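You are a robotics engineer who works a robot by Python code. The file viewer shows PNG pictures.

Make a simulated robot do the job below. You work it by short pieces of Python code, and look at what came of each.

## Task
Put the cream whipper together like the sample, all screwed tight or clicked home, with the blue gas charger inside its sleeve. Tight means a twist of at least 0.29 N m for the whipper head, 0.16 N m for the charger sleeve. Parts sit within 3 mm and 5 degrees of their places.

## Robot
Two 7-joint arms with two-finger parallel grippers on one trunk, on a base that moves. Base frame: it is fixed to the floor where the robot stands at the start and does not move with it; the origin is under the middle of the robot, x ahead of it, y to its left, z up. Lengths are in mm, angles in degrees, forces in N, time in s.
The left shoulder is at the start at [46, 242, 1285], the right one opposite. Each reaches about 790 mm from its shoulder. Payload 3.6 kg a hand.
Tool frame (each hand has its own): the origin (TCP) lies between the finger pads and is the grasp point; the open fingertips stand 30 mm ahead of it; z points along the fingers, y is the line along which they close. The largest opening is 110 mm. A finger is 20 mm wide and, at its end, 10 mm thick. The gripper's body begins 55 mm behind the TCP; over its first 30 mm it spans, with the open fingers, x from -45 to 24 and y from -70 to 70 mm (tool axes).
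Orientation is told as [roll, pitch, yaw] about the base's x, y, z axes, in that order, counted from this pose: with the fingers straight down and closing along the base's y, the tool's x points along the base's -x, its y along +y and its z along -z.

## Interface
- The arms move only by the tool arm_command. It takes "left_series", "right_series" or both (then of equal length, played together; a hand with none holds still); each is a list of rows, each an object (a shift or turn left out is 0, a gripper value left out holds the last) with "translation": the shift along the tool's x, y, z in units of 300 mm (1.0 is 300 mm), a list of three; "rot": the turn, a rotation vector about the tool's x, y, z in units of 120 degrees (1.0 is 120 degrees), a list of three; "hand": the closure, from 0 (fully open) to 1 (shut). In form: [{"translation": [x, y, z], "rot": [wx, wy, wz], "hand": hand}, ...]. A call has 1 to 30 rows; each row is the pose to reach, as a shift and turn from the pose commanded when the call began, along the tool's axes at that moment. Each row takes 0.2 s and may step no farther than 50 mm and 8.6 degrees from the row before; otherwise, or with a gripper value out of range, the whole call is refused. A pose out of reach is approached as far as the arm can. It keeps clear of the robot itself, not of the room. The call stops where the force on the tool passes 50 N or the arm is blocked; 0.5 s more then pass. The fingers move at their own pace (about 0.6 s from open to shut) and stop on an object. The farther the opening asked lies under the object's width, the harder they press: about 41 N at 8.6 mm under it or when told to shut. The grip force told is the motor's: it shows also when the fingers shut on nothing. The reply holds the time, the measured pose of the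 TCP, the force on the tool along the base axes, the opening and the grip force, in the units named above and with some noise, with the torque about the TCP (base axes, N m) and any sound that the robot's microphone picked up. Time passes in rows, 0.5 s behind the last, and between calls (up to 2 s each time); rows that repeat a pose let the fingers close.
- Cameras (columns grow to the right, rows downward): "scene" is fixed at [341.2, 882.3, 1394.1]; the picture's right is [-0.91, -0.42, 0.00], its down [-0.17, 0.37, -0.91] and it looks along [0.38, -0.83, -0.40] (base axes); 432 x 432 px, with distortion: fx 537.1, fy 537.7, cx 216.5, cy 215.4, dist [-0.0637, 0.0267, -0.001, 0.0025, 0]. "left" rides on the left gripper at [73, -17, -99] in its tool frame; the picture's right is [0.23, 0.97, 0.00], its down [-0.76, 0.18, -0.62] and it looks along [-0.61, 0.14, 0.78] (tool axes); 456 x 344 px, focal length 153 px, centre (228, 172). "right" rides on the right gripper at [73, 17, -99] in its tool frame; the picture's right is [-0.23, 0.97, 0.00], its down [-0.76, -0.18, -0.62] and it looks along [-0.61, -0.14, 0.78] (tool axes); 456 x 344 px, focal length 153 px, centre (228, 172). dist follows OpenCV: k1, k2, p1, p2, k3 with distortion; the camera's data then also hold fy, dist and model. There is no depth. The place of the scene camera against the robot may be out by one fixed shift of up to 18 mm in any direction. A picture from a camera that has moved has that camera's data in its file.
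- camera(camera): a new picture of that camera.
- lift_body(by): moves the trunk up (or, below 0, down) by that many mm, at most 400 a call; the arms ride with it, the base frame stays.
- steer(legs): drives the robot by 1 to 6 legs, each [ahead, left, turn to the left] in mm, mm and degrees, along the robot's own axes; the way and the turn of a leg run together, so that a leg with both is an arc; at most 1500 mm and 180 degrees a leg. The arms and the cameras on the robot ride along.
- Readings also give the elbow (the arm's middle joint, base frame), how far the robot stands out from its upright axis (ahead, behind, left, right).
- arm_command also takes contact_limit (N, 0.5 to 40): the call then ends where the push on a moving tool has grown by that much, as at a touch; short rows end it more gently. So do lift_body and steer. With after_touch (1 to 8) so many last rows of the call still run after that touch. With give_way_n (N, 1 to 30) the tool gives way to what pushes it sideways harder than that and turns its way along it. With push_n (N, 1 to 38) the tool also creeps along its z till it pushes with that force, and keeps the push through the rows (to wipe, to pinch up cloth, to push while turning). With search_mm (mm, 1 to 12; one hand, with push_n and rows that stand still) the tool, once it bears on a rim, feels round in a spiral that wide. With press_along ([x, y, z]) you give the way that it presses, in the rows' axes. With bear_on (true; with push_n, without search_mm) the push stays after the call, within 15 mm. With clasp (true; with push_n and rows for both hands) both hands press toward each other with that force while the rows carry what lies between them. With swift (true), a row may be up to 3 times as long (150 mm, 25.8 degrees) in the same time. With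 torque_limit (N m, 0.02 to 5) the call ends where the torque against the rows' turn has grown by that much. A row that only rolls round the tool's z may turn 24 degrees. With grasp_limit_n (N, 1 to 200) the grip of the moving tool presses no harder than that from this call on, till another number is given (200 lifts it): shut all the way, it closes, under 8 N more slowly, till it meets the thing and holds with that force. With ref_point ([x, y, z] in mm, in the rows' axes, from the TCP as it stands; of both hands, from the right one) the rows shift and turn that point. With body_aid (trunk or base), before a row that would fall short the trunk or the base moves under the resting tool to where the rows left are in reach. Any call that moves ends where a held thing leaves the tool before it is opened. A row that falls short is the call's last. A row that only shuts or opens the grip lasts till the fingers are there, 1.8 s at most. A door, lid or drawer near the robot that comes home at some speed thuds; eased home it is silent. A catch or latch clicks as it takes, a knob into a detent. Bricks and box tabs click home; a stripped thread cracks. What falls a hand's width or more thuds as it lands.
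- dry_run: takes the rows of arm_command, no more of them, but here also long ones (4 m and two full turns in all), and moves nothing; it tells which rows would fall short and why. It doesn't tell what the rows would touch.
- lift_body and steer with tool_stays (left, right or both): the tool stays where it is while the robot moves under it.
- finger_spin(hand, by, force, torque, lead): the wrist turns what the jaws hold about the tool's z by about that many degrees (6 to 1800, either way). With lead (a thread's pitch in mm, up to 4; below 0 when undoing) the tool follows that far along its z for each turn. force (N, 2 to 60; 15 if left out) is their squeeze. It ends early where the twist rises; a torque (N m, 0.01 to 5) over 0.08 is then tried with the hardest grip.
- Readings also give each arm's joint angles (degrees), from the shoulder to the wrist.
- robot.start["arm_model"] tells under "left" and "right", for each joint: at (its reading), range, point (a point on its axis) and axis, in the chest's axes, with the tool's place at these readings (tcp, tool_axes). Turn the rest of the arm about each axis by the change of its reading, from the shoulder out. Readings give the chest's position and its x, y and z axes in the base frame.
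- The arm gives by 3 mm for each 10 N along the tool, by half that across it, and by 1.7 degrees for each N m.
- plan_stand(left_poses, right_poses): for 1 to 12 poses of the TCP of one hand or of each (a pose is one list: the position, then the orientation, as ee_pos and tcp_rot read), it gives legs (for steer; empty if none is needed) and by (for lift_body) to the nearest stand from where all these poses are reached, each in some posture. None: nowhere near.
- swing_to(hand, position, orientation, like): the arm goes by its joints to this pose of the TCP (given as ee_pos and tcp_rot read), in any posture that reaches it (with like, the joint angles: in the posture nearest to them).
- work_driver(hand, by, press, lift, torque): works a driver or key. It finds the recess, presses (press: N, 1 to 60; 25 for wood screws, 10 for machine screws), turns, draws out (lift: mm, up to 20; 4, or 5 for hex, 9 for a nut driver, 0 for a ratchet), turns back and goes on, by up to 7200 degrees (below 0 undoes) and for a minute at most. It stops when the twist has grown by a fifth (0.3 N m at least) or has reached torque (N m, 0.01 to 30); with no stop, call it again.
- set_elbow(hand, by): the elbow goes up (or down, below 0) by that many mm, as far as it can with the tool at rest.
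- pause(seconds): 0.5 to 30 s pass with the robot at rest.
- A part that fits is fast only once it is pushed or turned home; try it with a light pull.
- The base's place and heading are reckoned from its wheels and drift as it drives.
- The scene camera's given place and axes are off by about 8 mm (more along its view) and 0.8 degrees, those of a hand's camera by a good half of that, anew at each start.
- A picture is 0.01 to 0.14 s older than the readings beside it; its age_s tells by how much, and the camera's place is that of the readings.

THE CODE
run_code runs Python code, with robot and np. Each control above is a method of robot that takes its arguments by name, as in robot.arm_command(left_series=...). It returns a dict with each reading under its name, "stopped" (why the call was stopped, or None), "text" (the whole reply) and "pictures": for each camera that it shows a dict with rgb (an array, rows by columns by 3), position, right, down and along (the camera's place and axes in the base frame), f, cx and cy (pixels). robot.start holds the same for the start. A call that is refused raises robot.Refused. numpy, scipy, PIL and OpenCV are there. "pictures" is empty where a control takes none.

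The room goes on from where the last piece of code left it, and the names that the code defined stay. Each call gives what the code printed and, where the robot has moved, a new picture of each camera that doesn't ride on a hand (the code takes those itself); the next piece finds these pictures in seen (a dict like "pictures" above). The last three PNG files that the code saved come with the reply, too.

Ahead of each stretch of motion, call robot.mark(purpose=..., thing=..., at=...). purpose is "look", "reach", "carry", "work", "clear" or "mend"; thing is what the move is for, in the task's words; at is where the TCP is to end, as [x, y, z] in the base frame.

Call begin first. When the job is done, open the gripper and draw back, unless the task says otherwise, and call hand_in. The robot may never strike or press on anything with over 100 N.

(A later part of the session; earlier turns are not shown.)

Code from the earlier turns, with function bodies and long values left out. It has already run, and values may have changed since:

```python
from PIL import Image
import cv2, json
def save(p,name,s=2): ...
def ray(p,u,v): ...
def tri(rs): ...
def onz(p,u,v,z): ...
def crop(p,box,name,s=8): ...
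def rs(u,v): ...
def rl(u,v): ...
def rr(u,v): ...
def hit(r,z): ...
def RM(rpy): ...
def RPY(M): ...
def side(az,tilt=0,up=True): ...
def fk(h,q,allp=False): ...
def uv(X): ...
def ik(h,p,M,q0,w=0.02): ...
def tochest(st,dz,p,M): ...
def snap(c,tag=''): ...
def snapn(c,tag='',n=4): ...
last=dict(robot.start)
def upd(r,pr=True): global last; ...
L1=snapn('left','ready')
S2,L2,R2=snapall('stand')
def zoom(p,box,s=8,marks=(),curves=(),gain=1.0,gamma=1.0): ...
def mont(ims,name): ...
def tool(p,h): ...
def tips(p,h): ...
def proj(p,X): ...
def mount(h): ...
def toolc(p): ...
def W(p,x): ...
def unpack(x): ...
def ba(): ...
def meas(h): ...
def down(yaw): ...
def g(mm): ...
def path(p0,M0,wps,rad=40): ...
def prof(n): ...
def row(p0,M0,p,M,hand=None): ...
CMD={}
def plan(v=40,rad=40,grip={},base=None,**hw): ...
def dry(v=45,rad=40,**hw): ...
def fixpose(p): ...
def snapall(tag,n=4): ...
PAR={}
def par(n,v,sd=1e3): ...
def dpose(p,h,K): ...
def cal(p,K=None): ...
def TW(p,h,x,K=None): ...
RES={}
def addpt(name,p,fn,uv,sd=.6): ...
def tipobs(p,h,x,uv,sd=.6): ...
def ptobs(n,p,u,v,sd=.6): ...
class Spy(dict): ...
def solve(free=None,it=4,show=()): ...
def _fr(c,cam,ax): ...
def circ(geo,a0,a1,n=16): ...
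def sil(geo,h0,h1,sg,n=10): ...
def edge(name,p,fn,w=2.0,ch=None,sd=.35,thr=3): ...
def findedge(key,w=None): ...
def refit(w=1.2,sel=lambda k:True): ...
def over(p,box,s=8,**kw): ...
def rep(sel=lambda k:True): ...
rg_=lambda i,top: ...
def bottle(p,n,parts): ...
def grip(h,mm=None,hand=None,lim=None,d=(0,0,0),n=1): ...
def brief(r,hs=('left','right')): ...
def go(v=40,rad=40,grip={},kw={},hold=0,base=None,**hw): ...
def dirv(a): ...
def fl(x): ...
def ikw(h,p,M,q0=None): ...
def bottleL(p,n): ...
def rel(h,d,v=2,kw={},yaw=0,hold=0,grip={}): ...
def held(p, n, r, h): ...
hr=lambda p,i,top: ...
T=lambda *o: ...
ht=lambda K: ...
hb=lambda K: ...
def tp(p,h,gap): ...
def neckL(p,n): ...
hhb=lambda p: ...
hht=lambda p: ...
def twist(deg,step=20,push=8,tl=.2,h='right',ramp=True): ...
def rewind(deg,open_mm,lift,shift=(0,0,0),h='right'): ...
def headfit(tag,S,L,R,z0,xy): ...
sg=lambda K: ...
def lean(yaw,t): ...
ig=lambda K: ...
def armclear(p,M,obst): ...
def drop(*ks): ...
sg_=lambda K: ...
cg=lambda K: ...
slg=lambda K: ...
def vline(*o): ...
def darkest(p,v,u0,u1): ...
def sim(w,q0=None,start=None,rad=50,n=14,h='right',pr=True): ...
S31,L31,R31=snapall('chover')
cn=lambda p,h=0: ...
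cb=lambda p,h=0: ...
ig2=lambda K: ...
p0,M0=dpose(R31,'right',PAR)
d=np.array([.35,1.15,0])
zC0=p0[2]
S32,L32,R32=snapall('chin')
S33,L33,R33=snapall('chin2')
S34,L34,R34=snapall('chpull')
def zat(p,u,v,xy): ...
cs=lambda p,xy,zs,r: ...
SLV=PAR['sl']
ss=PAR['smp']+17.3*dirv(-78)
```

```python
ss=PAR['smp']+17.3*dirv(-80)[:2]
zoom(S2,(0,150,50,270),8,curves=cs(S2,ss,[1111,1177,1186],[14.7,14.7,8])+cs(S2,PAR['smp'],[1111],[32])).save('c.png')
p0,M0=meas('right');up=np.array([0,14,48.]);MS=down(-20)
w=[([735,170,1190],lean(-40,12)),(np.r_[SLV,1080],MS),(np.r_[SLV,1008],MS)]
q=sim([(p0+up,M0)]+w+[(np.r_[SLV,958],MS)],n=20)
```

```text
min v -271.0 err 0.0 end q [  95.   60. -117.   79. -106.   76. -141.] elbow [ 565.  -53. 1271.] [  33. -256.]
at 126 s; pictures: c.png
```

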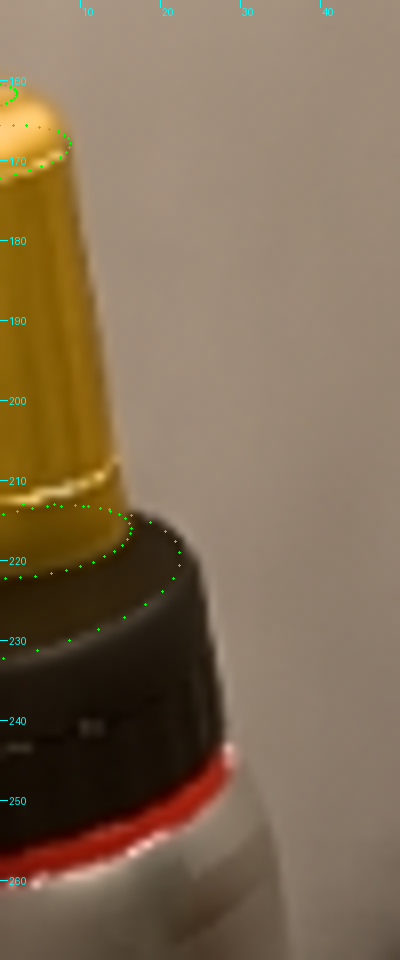

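```python
robot.mark(purpose='clear',thing='blue gas charger',at=fl(p0+up))
rows=[{'hand':g(29)}]+[row(p0,M0,p0+up*s,M0) for s in prof(4)]
r=upd(robot.arm_command(right_series=rows),False);brief(r);CMD['right']=None
S35,L35,R35=snapall('chdone')
d=dry(v=40,rad=60,right=w)
if 'every row is in reach' in d['text'] and not r['stopped']:
    robot.mark(purpose='reach',thing='charger sleeve',at=fl(np.r_[SLV,958]))
    r=go(v=40,rad=60,grip={'right':(50,.2)},right=w);print(last['right_elbow'],uv(last['right_elbow']))
    S36,L36,R36=snapall('oversl')
    mont([zoom(R36,(185,90,280,190),8,curves=cs(R36,SLV,[879.5,946],[14.7,14.7])),zoom(S36,(175,185,265,300),7)],'b.png')
```

```text
t 127.2 stopped: None {"right joints allow a turn about the tool's z of": [240.0, -110.0]}
  left [608.1, 339.8, 1009.7] [-58.9, 89.8, 92.5] F [-1.0, 0.5, -7.2] T [0.0, 0.0, 0.01] gap 76.9 41.0 q [ 29.  10. -70.  97. 127.  25.  65.]
  right [601.5, 375.7, 1191.8] [0.2, -40.0, -90.2] F [-0.1, 0.5, -0.4] T [0.02, -0.03, 0.0] gap 29.2 0.0 q [ 121.    6. -117.   84. -119.  146.  -60.]
17 every row is in reach
t 131.0 stopped: None {"right joints allow a turn about the tool's z of": [320.0, -30.0]}
  right [782.6, 93.0, 1008.6] [0.0, 0.2, -20.5] F [0.0, 0.7, 0.2] T [0.02, 0.02, 0.0] gap 50.3 0.2 q [ 102.   62. -117.   83. -108.   84. -143.]
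[559.0, -63.1, 1294.5] [  25. -265.]
at 131 s; pictures: scene, b.png
```

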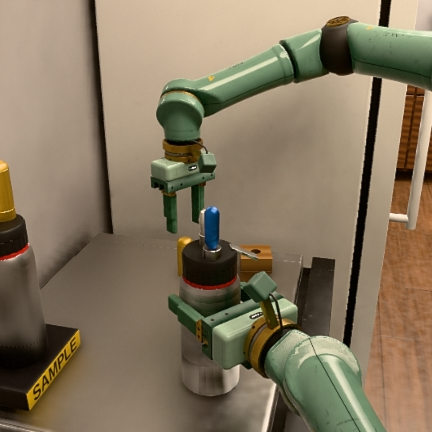

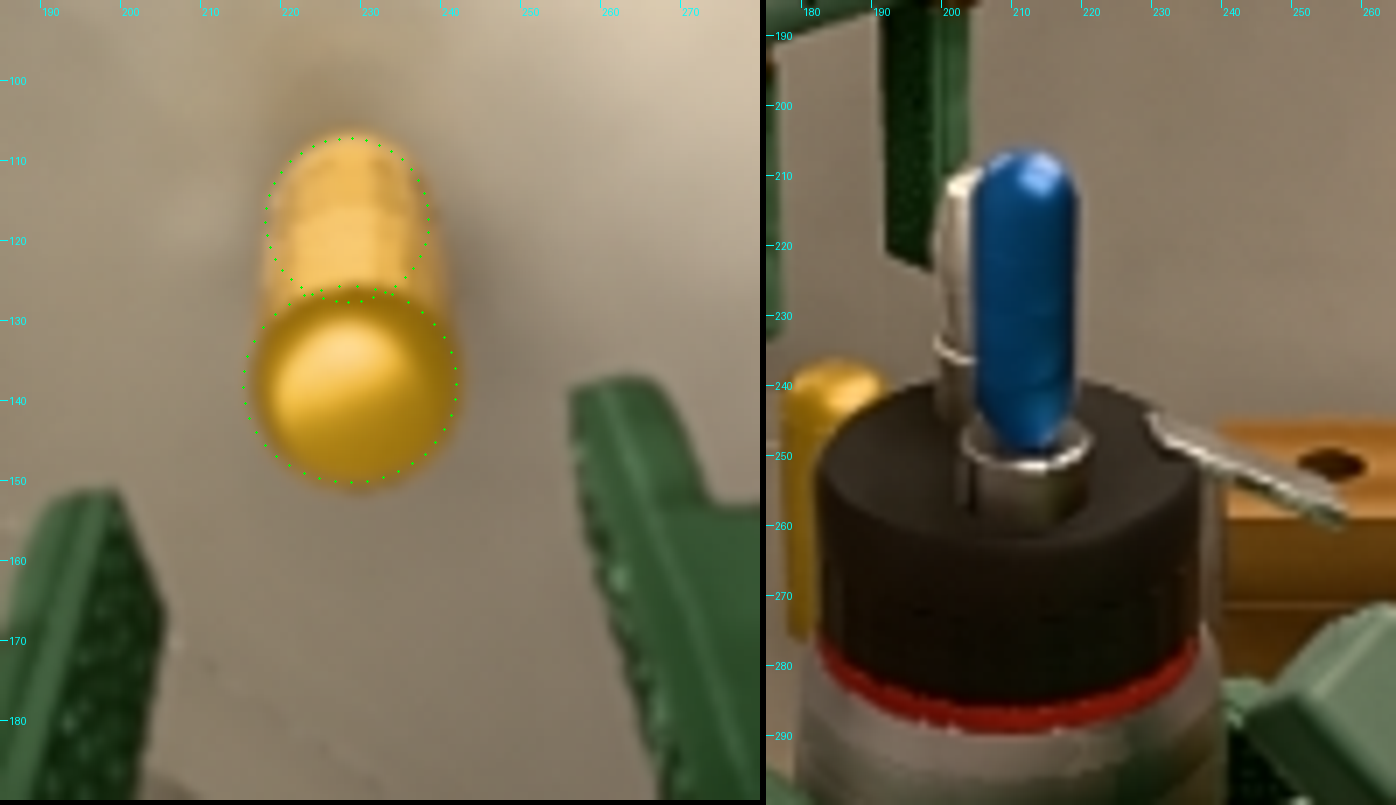

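```python
par('rsb',15,.5);slb=lambda K:(np.r_[K['sl'],K['zt']],K['rsb'][0]);YE=(1,.3,-1.3)
def slfit(p):
    edge('v_b',p,circ(slb,-75,75,12),w=2,ch=YE);edge('v_l',p,sil(slb,15,60,-1,5),w=2,ch=YE);edge('v_r',p,sil(slb,15,60,1,5),w=2,ch=YE)
slfit(R36);edge('v_b',S2,circ(slb,-60,60,8),w=2,ch=YE);solve(show=['sl','rsb'])
r=go(v=20,right=[(np.r_[PAR['sl'],958],MS)])
S37,L37,R37=snapall('atsl');slfit(R37);solve(show=['sl','rsb','d_atslright']);rep(lambda k:k[1] in('atsl','oversl'))
t,M=dpose(R37,'right',PAR);st=M.T@(np.r_[PAR['sl'],940]-t);print(st)
over(R37,(185,100,280,200),8).save('a.png')
```

```text
sl [782.51  93.12] +- [0.39 0.44]
rsb [14.15] +- [0.18]
t 132.1 stopped: None {"right joints allow a turn about the tool's z of": [320.0, -30.0]}
  right [782.1, 91.2, 956.6] [0.0, 0.2, -19.9] F [-0.4, 0.1, -0.9] T [0.05, -0.02, 0.02] gap 50.3 0.1 q [  94.   60. -116.   79. -106.   76. -142.]
sl [782.41  93.12] +- [0.33 0.35]
rsb [14.1] +- [0.13]
d_atslright [ 0.13  0.09  0.05  0.   -0.02 -0.  ] +- [0.29 0.29 0.39 0.11 0.12 0.12]
('v_b', 'oversl', 'right') 12 0.06 0.2
('v_l', 'oversl', 'right') 5 0.03 0.12
('v_r', 'oversl', 'right') 5 0.07 0.13
('v_b', 'atsl', 'right') 12 -0.0 0.13
('v_l', 'atsl', 'right') 5 -0.01 0.17
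('v_r', 'atsl', 'right') 5 0.02 0.15
[ 0.39969823  1.77747464 16.64693684]
at 132 s; pictures: scene, a.png
```

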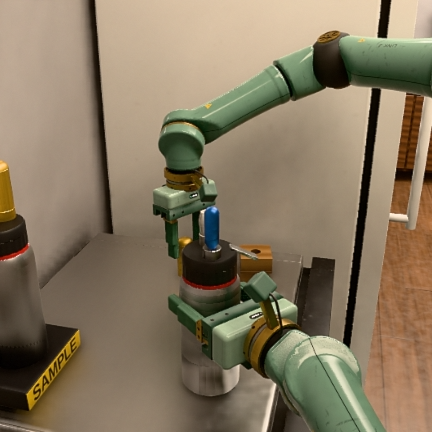

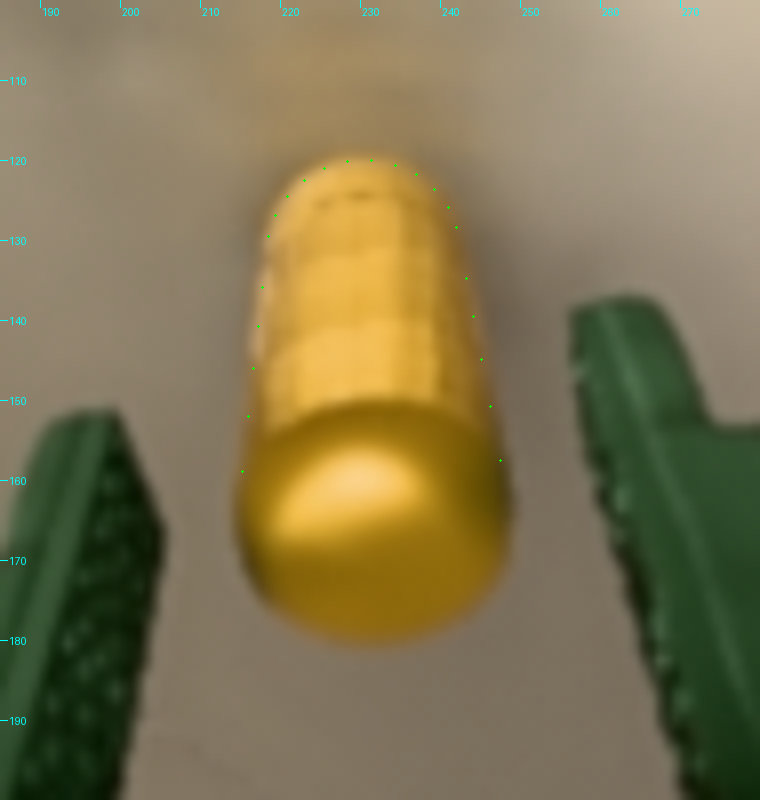

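```python
r=grip('right',hand=1,lim=32,d=M[:,0]*st[0]+M[:,1]*st[1]+[0,0,1.5],n=5)
if r['right_finger_force']>15:
    t,M=meas('right');zb=t[2]-879.5;CMD['right']=None;IN=PAR['inl2'].copy()
    tgt=np.r_[IN[:2],1154+zb]
    w=[(t+[0,3,50],M),([715,205,1225],down(5)),(tgt+[0,0,25],down(32)),(tgt,down(32))]
    sim(w,n=20);d=dry(v=40,rad=60,right=w)
    if 'every row is in reach' in d['text']:
        robot.mark(purpose='carry',thing='charger sleeve',at=fl(np.r_[IN[:2],1087+zb]))
        r=go(v=40,rad=60,right=w)
        S38,L38,R38=snapall('slover')
        par('sh',[0,0,zb,0,0],[.8,.5,.6,.012,.008]);sh=lambda p,h=0:held(p,'sh',lambda K:K['rsb'][0],h)
        def shfit(p):
            edge('w_b',p,circ(sh(p),-60,60,10),w=2,ch=YE);hh=(15,42) if p['cam']=='right' else (3,40);edge('w_l',p,sil(sh(p),*hh,-1,8),w=2,ch=YE);edge('w_r',p,sil(sh(p),*hh,1,8),w=2,ch=YE)
        shfit(S38);shfit(R38);solve(show=['sh']);rep(lambda k:k[1]=='slover');c,_,ax=sh(R38)(PAR);print(c,ax,IN-c)
        mont([over(S38,(175,130,250,270),6,marks=proj(cal(S38),[IN])),over(R38,(185,85,280,200),7)],'a.png')
```

```text
t 133.2 stopped: None {'left_mean force': [-0.28, 0.09, -7.92], 'right_mean force': [-0.06, 0.13, 0.19], "right joints allow a turn about the tool's z of": [320.0, -30.0]}
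  right [782.3, 94.3, 960.5] [0.4, 0.0, -19.8] F [0.5, -0.6, 0.3] T [-0.03, 0.03, 0.01] gap 28.4 31.2 q [  94.   60. -116.   80. -106.   76. -141.]
  min v -267.0 err 0.0 end q [ 125.   35. -102.  107.  -99.  108. -155.] elbow [ 580.   63. 1418.] [  73. -146.]
16 every row is in reach
t 136.8 stopped: None {"right joints allow a turn about the tool's z of": [350.0, -10.0]}
  right [602.3, 355.4, 1232.6] [-0.2, 0.3, 31.6] F [0.0, 0.4, -1.1] T [-0.02, 0.02, 0.0] gap 28.4 30.7 q [ 125.   34. -102.  106.  -99.  108. -155.]
sh [-0.79 -0.26 80.8   0.    0.  ] +- [0.28 0.23 0.4  0.01 0.01]
('w_b', 'slover', 'scene') 10 0.01 0.22
('w_l', 'slover', 'scene') 8 0.3 0.14
('w_r', 'slover', 'scene') 8 -0.42 0.12
('w_b', 'slover', 'right') 10 0.11 0.28
('w_l', 'slover', 'right') 8 -0.24 0.2
('w_r', 'slover', 'right') 8 0.17 0.21
[ 602.56697398  355.0307326  1151.80694416] [3.89773965e-04 8.54424382e-03 9.99963421e-01] [ -0.90542584  -3.19200417 -59.17024504]
at 137 s; pictures: scene, a.png
```

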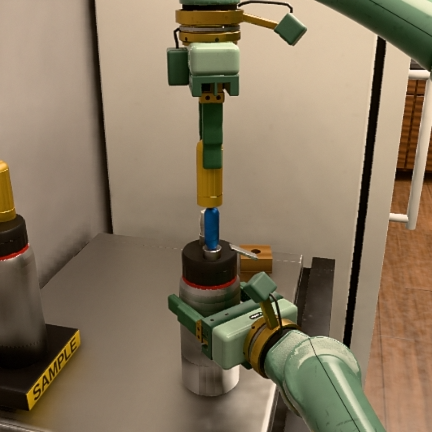

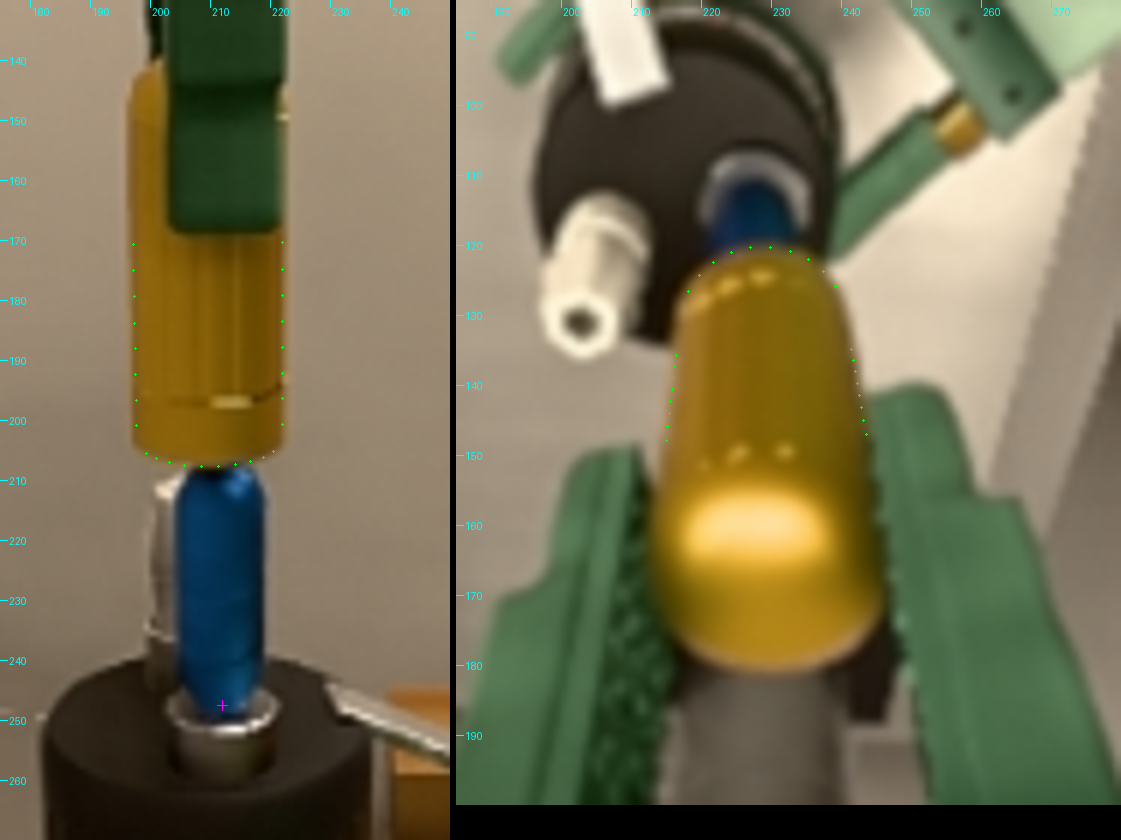

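```python
p0,M0=dpose(R38,'right',PAR);M1=down(32);off=M1@PAR['sh'][:3]
a=np.r_[IN[:2],1149.5]-off;b=np.r_[IN[:2],1097]-off
r=go(v=6,rad=2,kw=dict(contact_limit=3),base={'right':(p0,M0)},right=[(a,M1),(b,M1)])
S39,L39,R39=snapall('sllow')
par('inl3',PAR['inl2'],[2,2,.7]);ig3=lambda K:(K['inl3'],K['ri'][0])
edge('i_l',L39,sil(ig3,-10,-3,-1,6),w=3);edge('i_r',L39,sil(ig3,-10,-3,1,6),w=2)
RES['inl3link']=lambda K:np.r_[(dpose(L39,'left',K)[1].T@(K['inl3']-dpose(L39,'left',K)[0])-dpose(L31,'left',K)[1].T@(K['inl2']-dpose(L31,'left',K)[0]))/.2]
edge('i_l',S39,sil(ig3,-8,-2,-1,4),w=1.5,thr=2);edge('i_r',S39,sil(ig3,-8,-2,1,4),w=1.5,thr=2)
shfit(S39);shfit(R39);edge('w_l',L39,sil(sh(L39),.7,3,-1,4),w=5,ch=YE);edge('w_r',L39,sil(sh(L39),1,6,1,4),w=5,ch=YE)
for i in range(2): solve(it=2);refit(2,sel=lambda k:k[1]=='sllow')
solve(show=['sh','inl3','rsb']);rep(lambda k:k[1]=='sllow');c,_,ax=sh(R39)(PAR);print(c,ax,PAR['inl3']-c)
mont([over(L39,(205,0,315,80),8),over(S39,(180,185,245,270),8)],'a.png')
```

```text
t 139.8 stopped: None {"right joints allow a turn about the tool's z of": [350.0, -20.0]}
  right [601.2, 350.4, 1179.1] [0.0, 0.2, 32.1] F [0.0, 1.3, -1.2] T [0.05, 0.0, 0.02] gap 28.4 31.1 q [ 119.   36. -104.  111. -102.  102. -150.]
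sh [-8.400e-01 -3.400e-01  8.066e+01  1.000e-02 -0.000e+00] +- [0.23 0.2  0.34 0.01 0.01]
inl3 [ 602.7   350.78 1092.73] +- [0.34 0.39 0.46]
rsb [14.36] +- [0.06]
('i_l', 'sllow', 'left') 6 -0.41 0.11
('i_r', 'sllow', 'left') 5 0.86 0.14
('i_l', 'sllow', 'scene') 3 -0.2 0.38
('i_r', 'sllow', 'scene') 3 0.25 0.69
('w_b', 'sllow', 'scene') 10 -0.0 0.19
('w_l', 'sllow', 'scene') 8 0.3 0.11
('w_r', 'sllow', 'scene') 8 -0.37 0.11
('w_b', 'sllow', 'right') 10 -0.01 0.27
('w_l', 'sllow', 'right') 8 0.01 0.19
('w_r', 'sllow', 'right') 8 -0.71 0.14
('w_l', 'sllow', 'left') 2 0.4 1.02
('w_r', 'sllow', 'left') 4 0.09 0.34
[ 601.88024039  350.29101656 1098.48877115] [-0.00422485 -0.0035958   0.99998461] [ 0.82421481  0.49223848 -5.75941532]
at 140 s; pictures: scene, a.png
```

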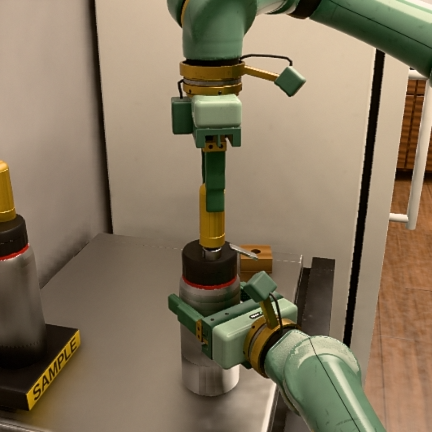

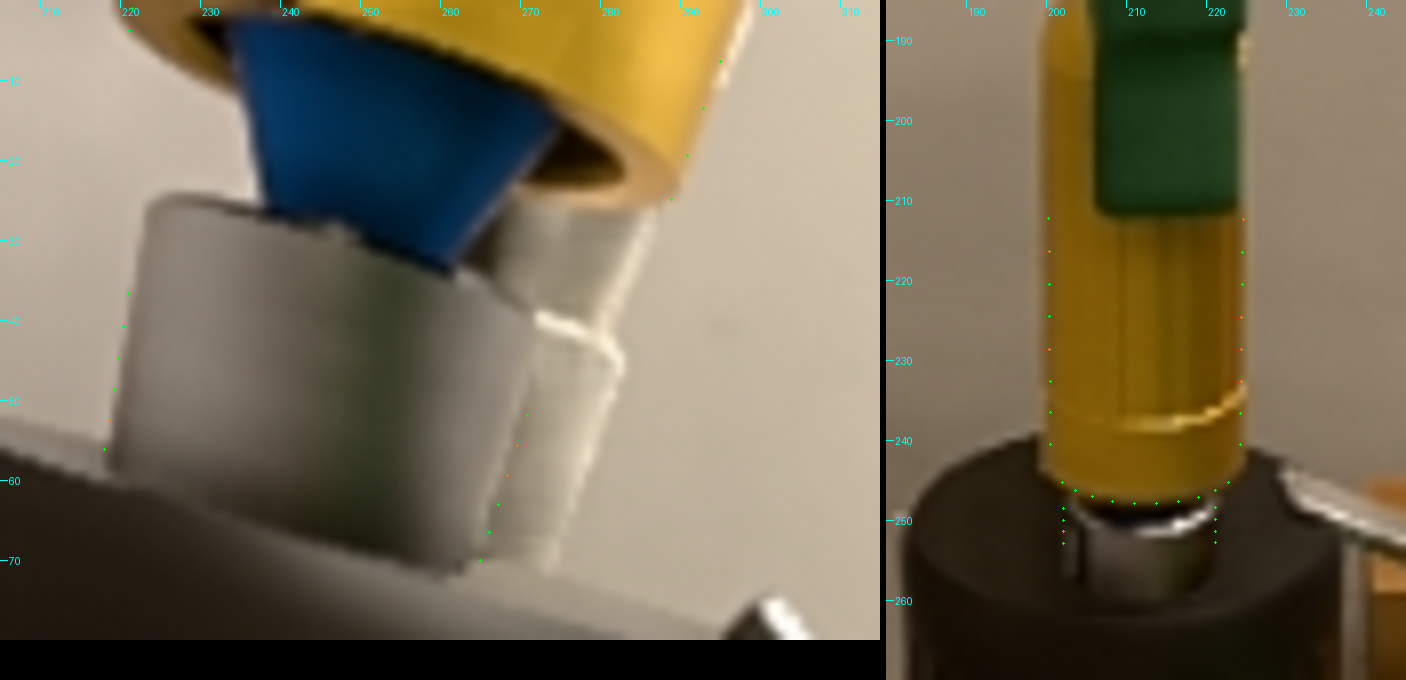

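```python
zS0=meas('right')[0][2]
p0,M0=meas('right');d=np.array([.6,.6,0])
r=go(v=2,rad=1.5,kw=dict(contact_limit=7),base={'right':(p0,M0)},right=[(p0+d+[0,0,-3],M0),(p0+d+[0,0,-16],M0)])
S40,L40,R40=snapall('slon');print('down',zS0-last['right_ee_pos'][2],last['left_contact_force'],last['left_ee_pos'])
mont([zoom(L40,(195,0,315,90),8),zoom(S40,(180,185,245,270),8)],'a.png')
```

```text
t 141.9 stopped: stopped in row 8 (right hand): the force on the tool changed by as much as was asked; the commanded pose now lies on the row's line, as far along as the tool got {"right joints allow a turn about the tool's z of": [350.0, -20.0]}
  right [600.7, 351.8, 1170.5] [-0.1, 0.4, 32.1] F [-1.0, 0.8, -0.2] T [0.02, 0.1, -0.01] gap 28.4 30.3 q [ 118.   36. -104.  111. -103.  101. -150.]
down 8.599999999999909 [1.5, 0.7, -7.1] [608.5, 339.6, 1009.9]
at 142 s; pictures: scene, a.png
```

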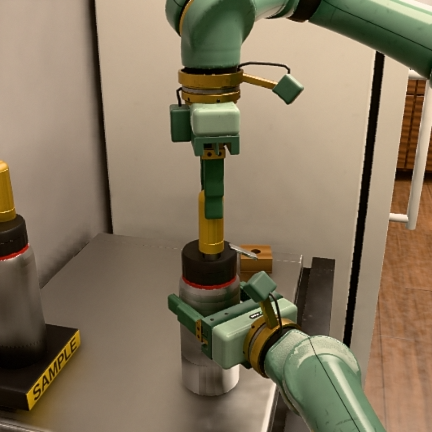

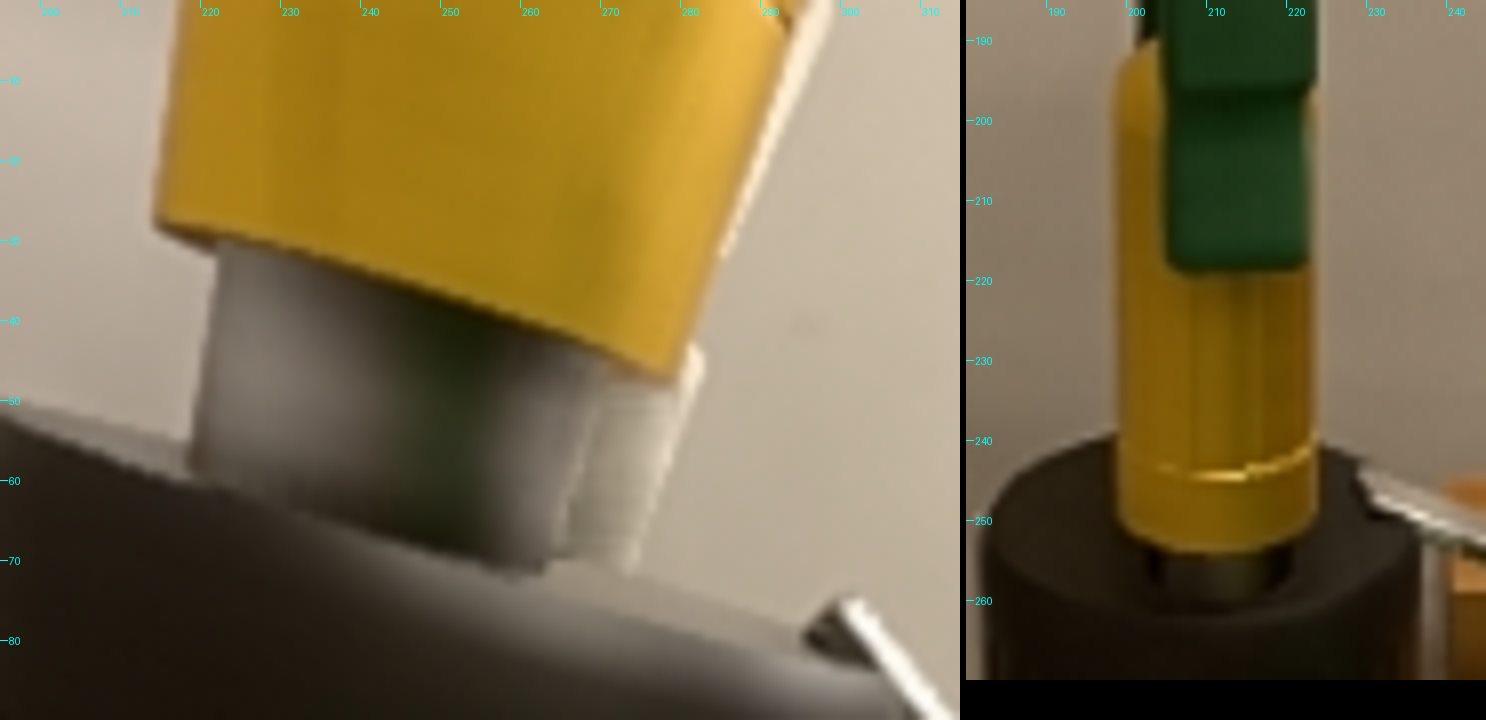

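```python
r=rel('right',(0,0,-7),v=1.6,kw=dict(contact_limit=6));print('down',zS0-last['right_ee_pos'][2])
S41,L41,R41=snapall('slon2')
robot.mark(purpose='work',thing='charger sleeve',at=[601.5,351.5,1162])
r=twist(345,16,5,.1);print('down',zS0-last['right_ee_pos'][2])
S42,L42,R42=snapall('slt1')
mont([zoom(L41,(195,0,315,90),6),zoom(L42,(195,0,315,90),6),zoom(S42,(180,185,245,270),6)],'a.png')
```

```text
t 143.5 stopped: None {"right joints allow a turn about the tool's z of": [350.0, -20.0]}
  right [601.7, 351.1, 1166.3] [0.0, 0.4, 32.1] F [-2.6, 2.1, 3.6] T [0.08, 0.12, -0.01] gap 28.4 31.1 q [ 118.   36. -104.  111. -103.  100. -149.]
down 12.799999999999955
t 148.9 stopped: None {"right joints allow a turn about the tool's z of": [10.0, -360.0]}
  left [608.3, 339.8, 1009.9] [-109.7, 89.7, 41.5] F [2.0, -0.9, -9.0] T [-0.05, -0.03, -0.07] gap 76.9 41.2 q [ 29.   9. -70.  97. 127.  25.  65.]
  right [602.7, 351.5, 1164.2] [0.0, 0.3, 47.9] F [-1.6, -0.4, 3.0] T [-0.01, 0.06, 0.06] gap 28.3 30.5 q [  85.   34.  -66.  112. -147.  144.  174.]
down 14.899999999999864
at 149 s; pictures: scene, a.png
```

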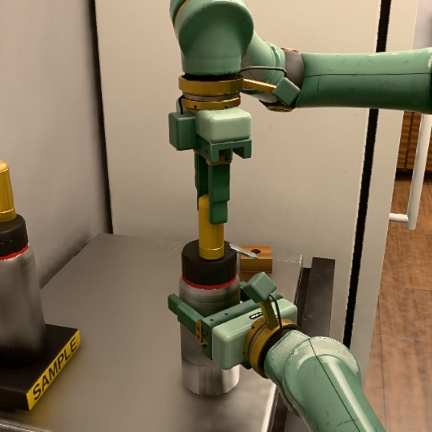

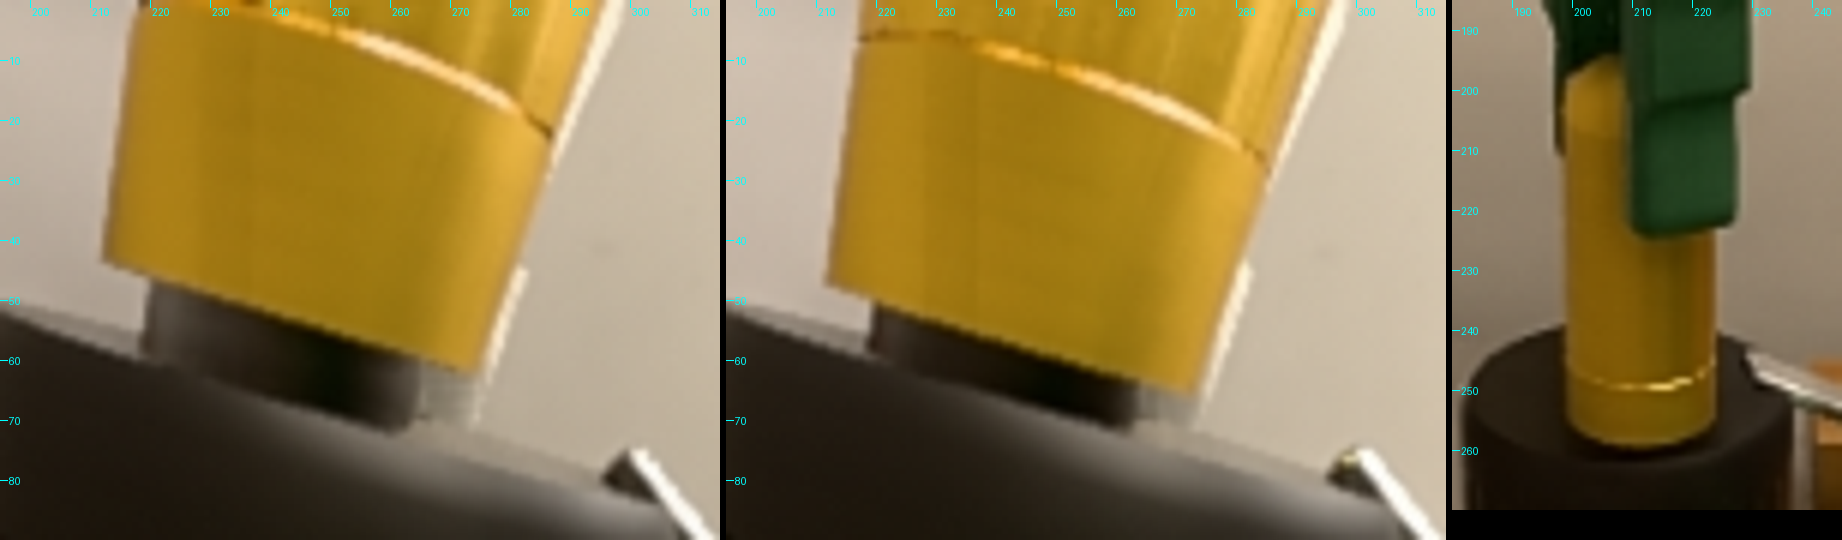

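```python
def regrip(xy,z,lim=32):
    p0,M0=meas('right');M1=down(RPY(M0)[2]);rows=[row(p0,M0,np.r_[xy,z],M1)]+[row(p0,M0,np.r_[xy,z],M1,1)]*2
    r=upd(robot.arm_command(right_series=rows,grasp_limit_n=lim),False);brief(r);return r
AX=np.array([602.2,351.3])
r=rewind(345,42,0)
r=regrip(AX,1163.5)
if r['right_finger_force']>15:
    r=twist(340,18,4,.1);print('down',zS0-last['right_ee_pos'][2])
S43,L43,R43=snapall('slt2')
mont([zoom(L42,(195,0,315,90),6),zoom(L43,(195,0,315,90),6),zoom(S43,(180,185,245,270),6)],'a.png')
```

```text
t 153.0 stopped: None {"right joints allow a turn about the tool's z of": [350.0, -20.0]}
  left [608.2, 339.7, 1009.9] [-86.7, 89.7, 64.6] F [0.5, 1.1, -7.5] T [-0.05, -0.11, 0.0] gap 76.9 40.9 q [ 29.   9. -70.  97. 127.  25.  65.]
  right [602.3, 351.0, 1162.0] [-0.2, 0.0, 32.5] F [0.4, -0.9, -0.7] T [0.01, -0.03, 0.01] gap 42.3 0.0 q [ 116.   36. -104.  112. -105.  101. -149.]
t 154.3 stopped: None {'left_mean force': [-0.35, 0.66, -8.3], 'right_mean force': [0.03, -0.45, 0.35], "right joints allow a turn about the tool's z of": [350.0, -20.0]}
  left [608.1, 339.8, 1009.9] [-93.4, 89.8, 58.1] F [0.3, 1.1, -8.1] T [-0.07, -0.1, -0.01] gap 76.9 41.3 q [ 29.   9. -70.  97. 127.  25.  65.]
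  right [601.1, 351.8, 1165.0] [-0.2, 0.1, 32.5] F [0.0, -0.7, -0.4] T [0.0, -0.02, 0.0] gap 28.9 30.9 q [ 116.   36. -103.  112. -105.  101. -149.]
t 159.1 stopped: None {"right joints allow a turn about the tool's z of": [10.0, -360.0]}
  left [607.9, 339.9, 1009.8] [-88.0, 89.8, 63.4] F [0.3, 0.5, -8.6] T [-0.03, -0.07, 0.02] gap 76.9 40.9 q [ 29.   9. -70.  97. 127.  25.  65.]
  right [600.9, 350.6, 1163.4] [0.1, 0.1, 52.6] F [-0.6, -0.2, 3.0] T [-0.02, -0.03, -0.01] gap 28.9 30.9 q [  88.   34.  -69.  112. -142.  139.  173.]
down 15.699999999999818
at 159 s; pictures: scene, a.png
```

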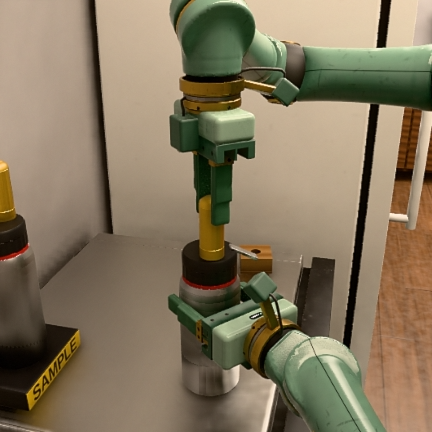

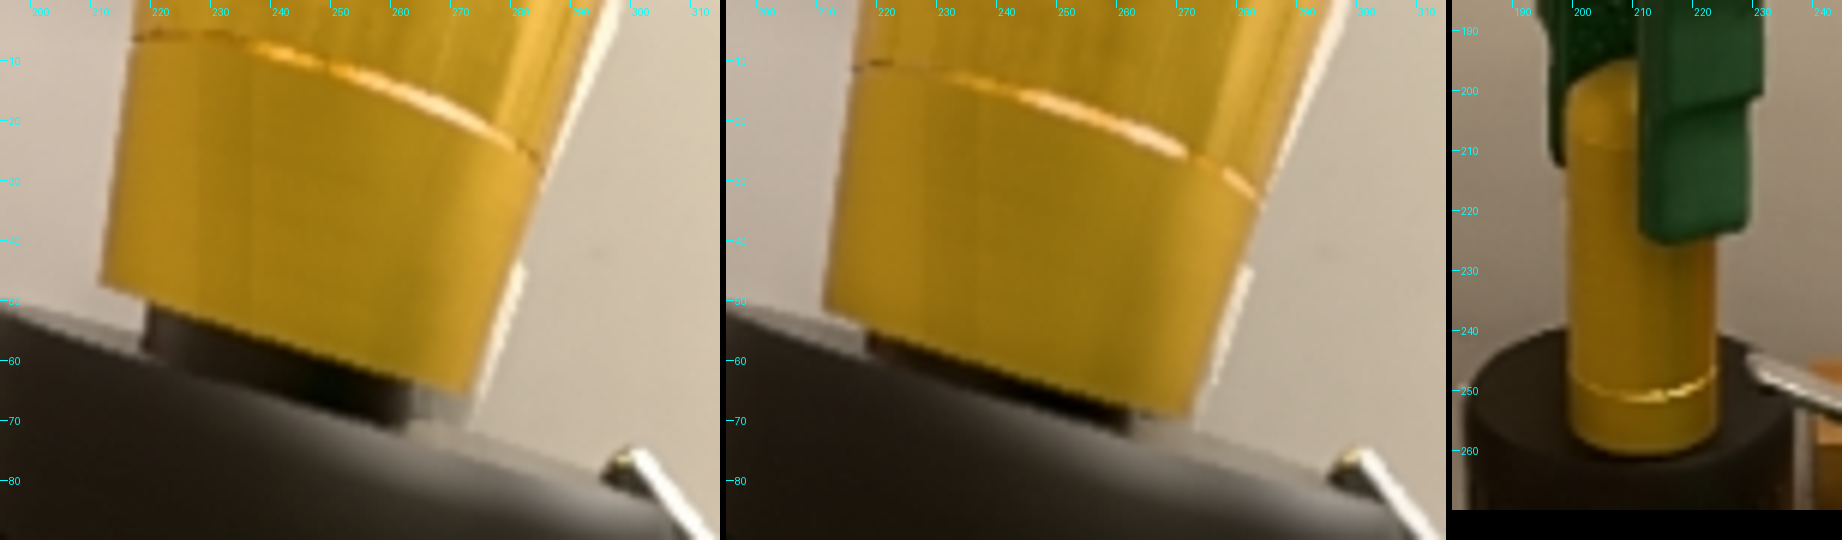

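```python
r=rewind(340,42,0)
r=regrip([601.8,351.3],1162.5,15)
if r['right_finger_force']<8: r=grip('right',hand=1)
if r['right_finger_force']>8:
    r=twist(325,16,4,.1);print('down',zS0-last['right_ee_pos'][2])
S44,L44,R44=snapall('slt3')
mont([zoom(L43,(195,0,315,90),6),zoom(L44,(195,0,315,90),6),zoom(S44,(180,185,245,270),6)],'a.png')
```

```text
t 163.5 stopped: None {"right joints allow a turn about the tool's z of": [350.0, -20.0]}
  left [608.2, 339.6, 1009.9] [-70.3, 89.8, 81.2] F [-0.4, 0.1, -8.3] T [-0.04, -0.04, -0.02] gap 76.9 40.5 q [ 29.  10. -70.  97. 127.  26.  65.]
  right [602.2, 350.7, 1162.1] [0.3, 0.1, 32.4] F [-0.6, 0.1, -0.2] T [-0.01, -0.02, -0.03] gap 42.1 0.1 q [ 117.   36. -105.  112. -103.   99. -149.]
t 165.3 stopped: None {'left_mean force': [0.06, 0.35, -8.06], 'right_mean force': [0.36, -0.05, 0.26], "right joints allow a turn about the tool's z of": [350.0, -20.0]}
  left [608.1, 339.9, 1009.8] [-72.4, 89.9, 79.1] F [0.3, -0.2, -8.1] T [0.02, 0.02, 0.0] gap 76.9 40.8 q [ 29.  10. -70.  97. 127.  25.  65.]
  right [600.8, 351.5, 1161.4] [-0.3, 0.1, 32.5] F [-0.3, 0.3, 0.5] T [0.07, 0.05, -0.04] gap 28.9 12.1 q [ 117.   36. -105.  112. -104.   99. -148.]
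t 170.5 stopped: None {"right joints allow a turn about the tool's z of": [30.0, -350.0]}
  left [607.8, 339.9, 1009.7] [-96.5, 89.6, 54.9] F [0.4, 0.1, -10.5] T [-0.11, -0.21, -0.07] gap 76.9 41.0 q [ 29.  10. -70.  97. 127.  25.  65.]
  right [601.4, 352.3, 1159.0] [-0.4, -0.1, 67.0] F [1.0, 0.9, 4.1] T [0.0, 0.02, 0.05] gap 28.8 12.3 q [  90.   35.  -73.  112. -137.  133.  162.]
down 20.09999999999991
at 170 s; pictures: scene, a.png
```

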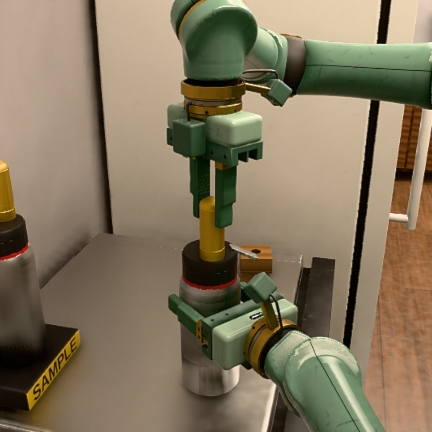

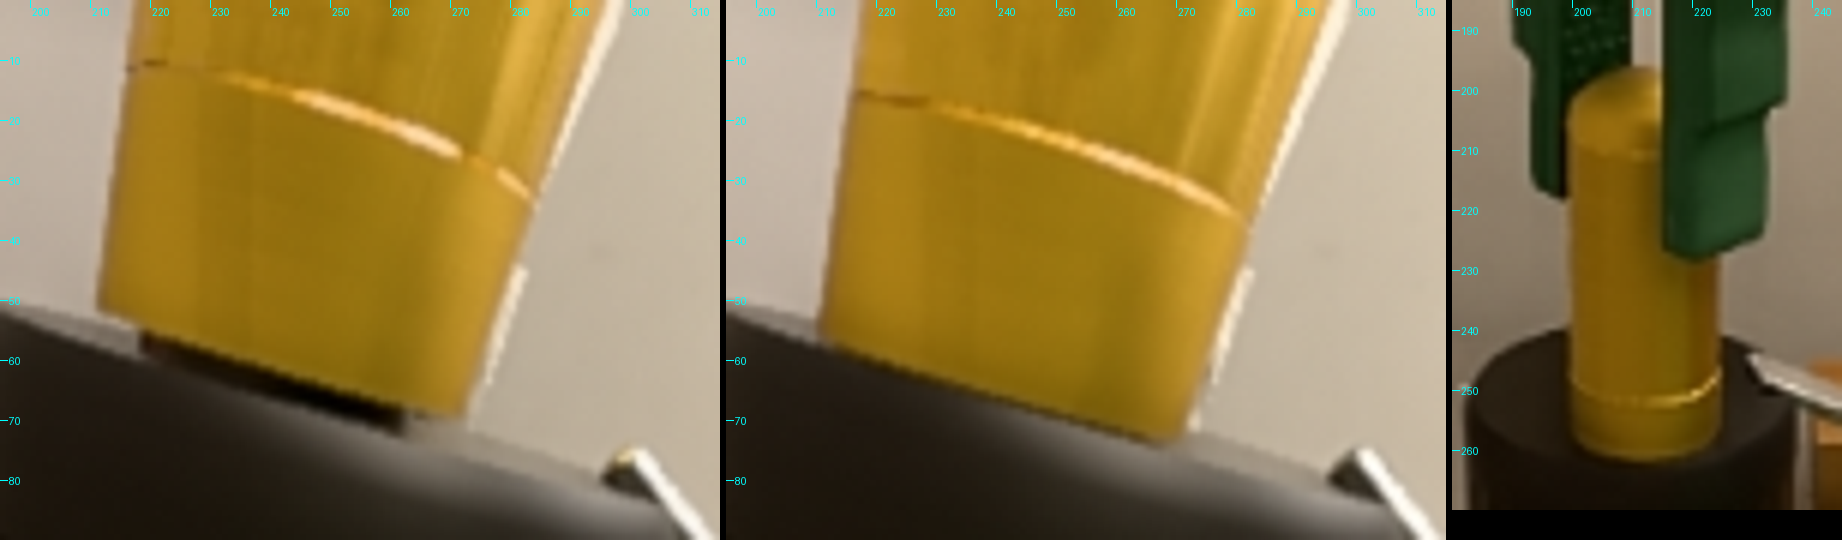

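```python
r=rewind(160,42,3)
r=regrip([601.8,351.5],1162,24)
if r['right_finger_force']<8: r=grip('right',hand=1)
if r['right_finger_force']>8:
    r=twist(96,3.6,4,.15);print('down',zS0-last['right_ee_pos'][2])
S45,L45,R45=snapall('slt4')
mont([zoom(L44,(195,0,315,90),6),zoom(L45,(195,0,315,90),6),zoom(S45,(180,185,245,270),6)],'a.png')
```

```text
t 173.7 stopped: None {"right joints allow a turn about the tool's z of": [190.0, -190.0]}
  left [608.1, 339.8, 1009.8] [-81.1, 89.8, 70.4] F [-0.5, -0.2, -8.6] T [-0.03, -0.07, 0.04] gap 76.9 40.9 q [ 29.  10. -70.  97. 127.  25.  65.]
  right [601.7, 351.4, 1160.9] [0.3, -0.1, -132.8] F [0.5, 0.2, 0.2] T [0.01, 0.01, 0.0] gap 41.8 0.1 q [ 108.   37.  -93.  112. -114.  111.   13.]
t 174.7 stopped: None {'left_mean force': [-0.33, 1.15, -8.47], 'right_mean force': [0.6, -0.71, 0.12], "right joints allow a turn about the tool's z of": [190.0, -190.0]}
  left [608.0, 339.9, 1009.7] [-85.7, 89.7, 65.7] F [-0.6, 0.3, -9.4] T [0.0, -0.1, 0.02] gap 76.9 40.9 q [ 29.  10. -70.  98. 127.  25.  65.]
  right [601.1, 352.0, 1160.8] [-0.1, 0.2, -132.9] F [0.6, -0.9, -0.2] T [-0.05, 0.02, 0.01] gap 29.4 21.7 q [ 108.   37.  -93.  112. -114.  111.   14.]
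t 179.1 stopped: stopped in row 18 (right hand): the torque grew by the amount asked; the commanded pose is now the measured one {"right joints allow a turn about the tool's z of": [130.0, -240.0]}
  left [608.2, 339.8, 1009.8] [-63.6, 89.8, 87.9] F [-1.4, -0.1, -9.1] T [-0.04, -0.08, 0.18] gap 76.9 40.6 q [ 29.  10. -70.  98. 127.  26.  65.]
  right [601.5, 351.9, 1160.6] [-0.2, 0.0, 170.9] F [0.7, -0.4, 0.4] T [0.08, 0.05, -0.14] gap 29.2 21.5 q [ 103.   37.  -87.  112. -120.  116.   67.]
down 18.5
at 179 s; pictures: scene, a.png
```

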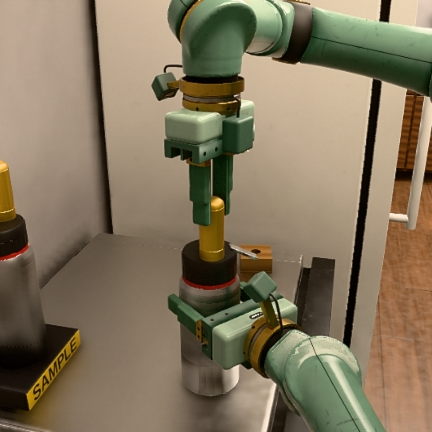

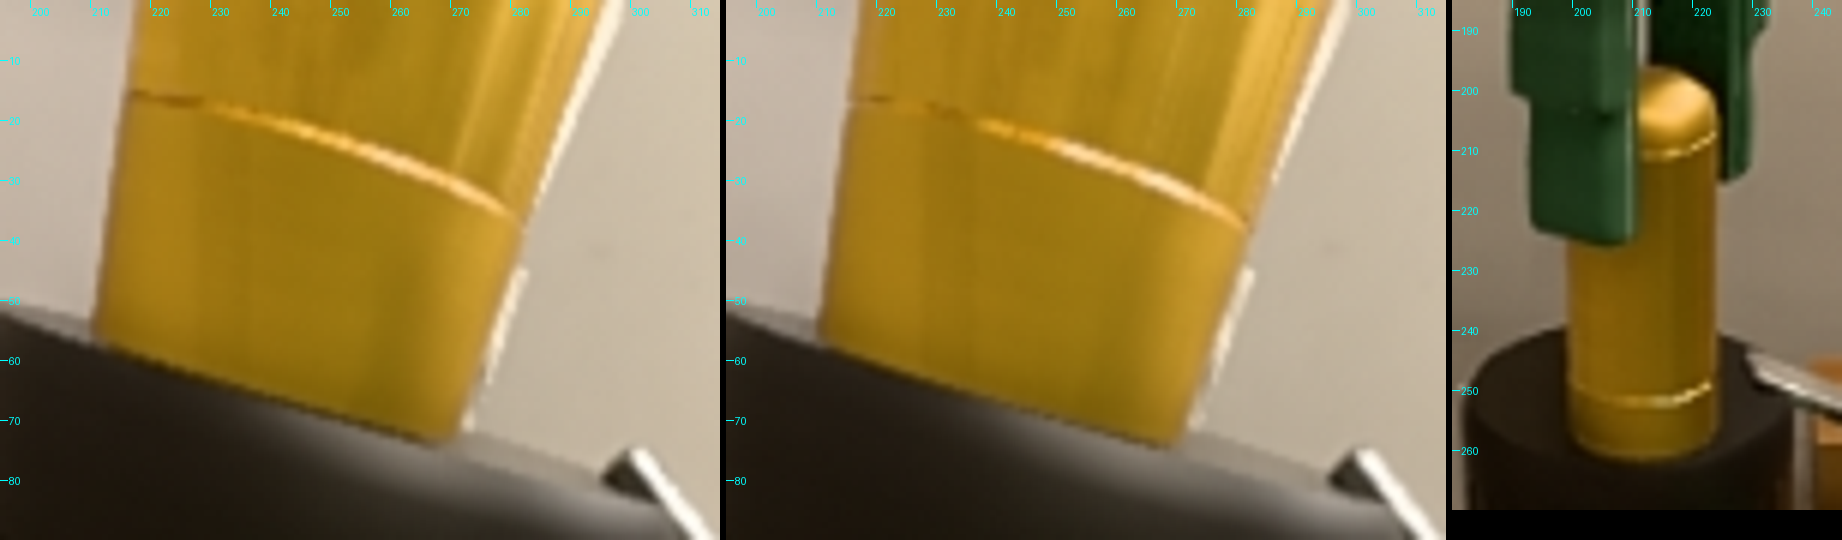

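```python
r=twist(2.2,1.0,0,0);print(r.get('heard'))
```

```text
t 180.3 stopped: None {"right joints allow a turn about the tool's z of": [130.0, -240.0]}
  left [608.3, 339.8, 1009.8] [-57.5, 89.6, 93.5] F [-0.5, 0.0, -8.7] T [-0.02, 0.02, -0.1] gap 76.9 40.5 q [ 30.  10. -70.  98. 128.  25.  65.]
  right [601.7, 351.8, 1162.4] [-0.1, 0.0, 169.3] F [-0.2, -0.4, -0.5] T [0.03, -0.06, 0.09] gap 29.2 22.0 q [ 103.   37.  -87.  112. -120.  117.   69.]
None
at 180 s; pictures: scene
```

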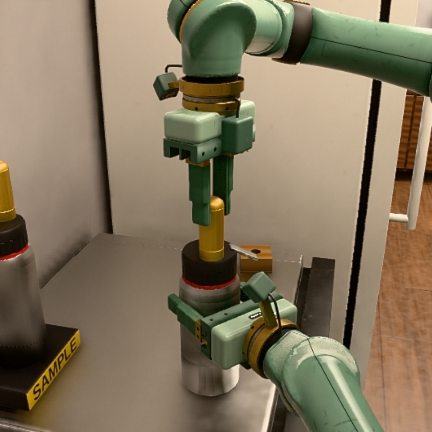

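```python
for i in range(5):
    r=twist(1.4,1.0,0,0);tq=(r['right_ft_torque'][2]-r['left_ft_torque'][2])/2;print('twist',tq)
    if tq>=.23 or r.get('heard') or r['stopped']: break
```

```text
t 181.0 stopped: None {"right joints allow a turn about the tool's z of": [130.0, -250.0]}
  left [608.4, 339.9, 1009.8] [-46.6, 89.7, 104.6] F [-0.6, 0.4, -9.7] T [-0.07, -0.03, -0.13] gap 76.9 40.7 q [ 30.  10. -70.  97. 128.  25.  65.]
  right [601.6, 352.1, 1162.5] [0.0, 0.0, 167.8] F [0.5, -1.0, -1.0] T [0.03, -0.01, 0.13] gap 29.2 21.4 q [ 102.   37.  -87.  112. -120.  117.   70.]
twist 0.13
t 181.7 stopped: None {"right joints allow a turn about the tool's z of": [130.0, -250.0]}
  left [608.3, 340.1, 1009.8] [-61.0, 89.8, 90.2] F [0.5, 0.9, -8.3] T [-0.05, -0.03, -0.15] gap 76.9 40.5 q [ 29.  10. -70.  97. 128.  25.  65.]
  right [601.3, 352.2, 1162.3] [-0.1, 0.4, 166.5] F [-0.1, -1.5, -0.1] T [-0.13, 0.0, 0.08] gap 29.2 21.9 q [ 102.   37.  -87.  112. -120.  117.   72.]
twist 0.11499999999999999
t 182.4 stopped: None {"right joints allow a turn about the tool's z of": [120.0, -250.0]}
  left [608.3, 339.9, 1009.8] [-60.2, 89.7, 90.9] F [-0.1, 1.0, -9.0] T [-0.01, 0.02, -0.06] gap 76.9 41.3 q [ 29.  10. -70.  97. 128.  25.  65.]
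  right [601.4, 351.7, 1162.3] [-0.2, 0.2, 164.9] F [-0.1, 0.6, 1.5] T [-0.01, 0.01, 0.08] gap 29.1 21.3 q [ 102.   37.  -86.  112. -121.  117.   73.]
twist 0.07
t 183.3 stopped: None {"right joints allow a turn about the tool's z of": [120.0, -250.0]}
  left [608.1, 340.0, 1009.7] [-83.8, 89.7, 67.6] F [0.2, 2.3, -8.7] T [0.0, 0.08, -0.15] gap 76.9 41.4 q [ 29.  10. -70.  97. 127.  25.  65.]
  right [601.1, 352.0, 1162.2] [0.1, 0.2, 163.7] F [-0.1, -1.4, 2.4] T [0.04, 0.0, 0.14] gap 29.1 20.4 q [ 102.   37.  -86.  112. -121.  118.   74.]
twist 0.14500000000000002
t 184.0 stopped: None {"right joints allow a turn about the tool's z of": [120.0, -250.0]}
  left [607.9, 339.5, 1009.8] [-65.1, 89.7, 86.1] F [0.8, 1.9, -9.3] T [-0.07, -0.1, -0.16] gap 76.9 41.0 q [ 29.  10. -70.  98. 128.  25.  65.]
  right [600.8, 352.1, 1162.0] [0.1, 0.1, 162.3] F [-0.4, -0.4, -0.2] T [0.02, 0.0, 0.17] gap 29.1 24.2 q [ 102.   37.  -86.  112. -121.  118.   75.]
twist 0.165
at 184 s; pictures: scene
```

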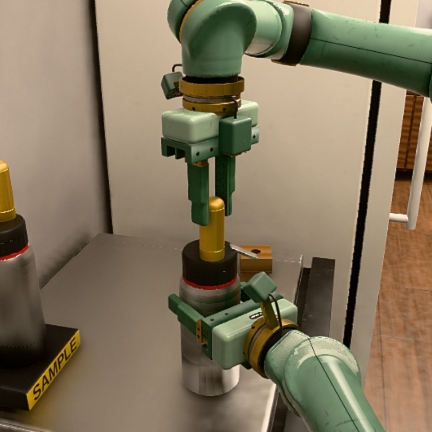

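```python
S46,L46,R46=snapall('slt5',8)
def enh(p,box,s):
    a=p['rgb'][box[1]:box[3],box[0]:box[2]].astype(float).mean(2);a=cv2.resize(a,None,fx=s,fy=s,interpolation=cv2.INTER_CUBIC);a=a-cv2.GaussianBlur(a,(0,0),s*3)
    return Image.fromarray(np.clip(128+a*9,0,255).astype(np.uint8)).convert('RGB')
mont([enh(L45,(210,0,300,60),9),enh(L46,(210,0,300,60),9)],'a.png')
mont([enh(R45,(205,112,255,185),10),enh(R46,(205,112,255,185),10),enh(S45,(195,195,228,268),10),enh(S46,(195,195,228,268),10)],'b.png')
mont([zoom(L45,(170,0,360,175),4),zoom(L46,(170,0,360,175),4)],'c.png')
```

```text
at 184 s; pictures: a.png, b.png, c.png
```

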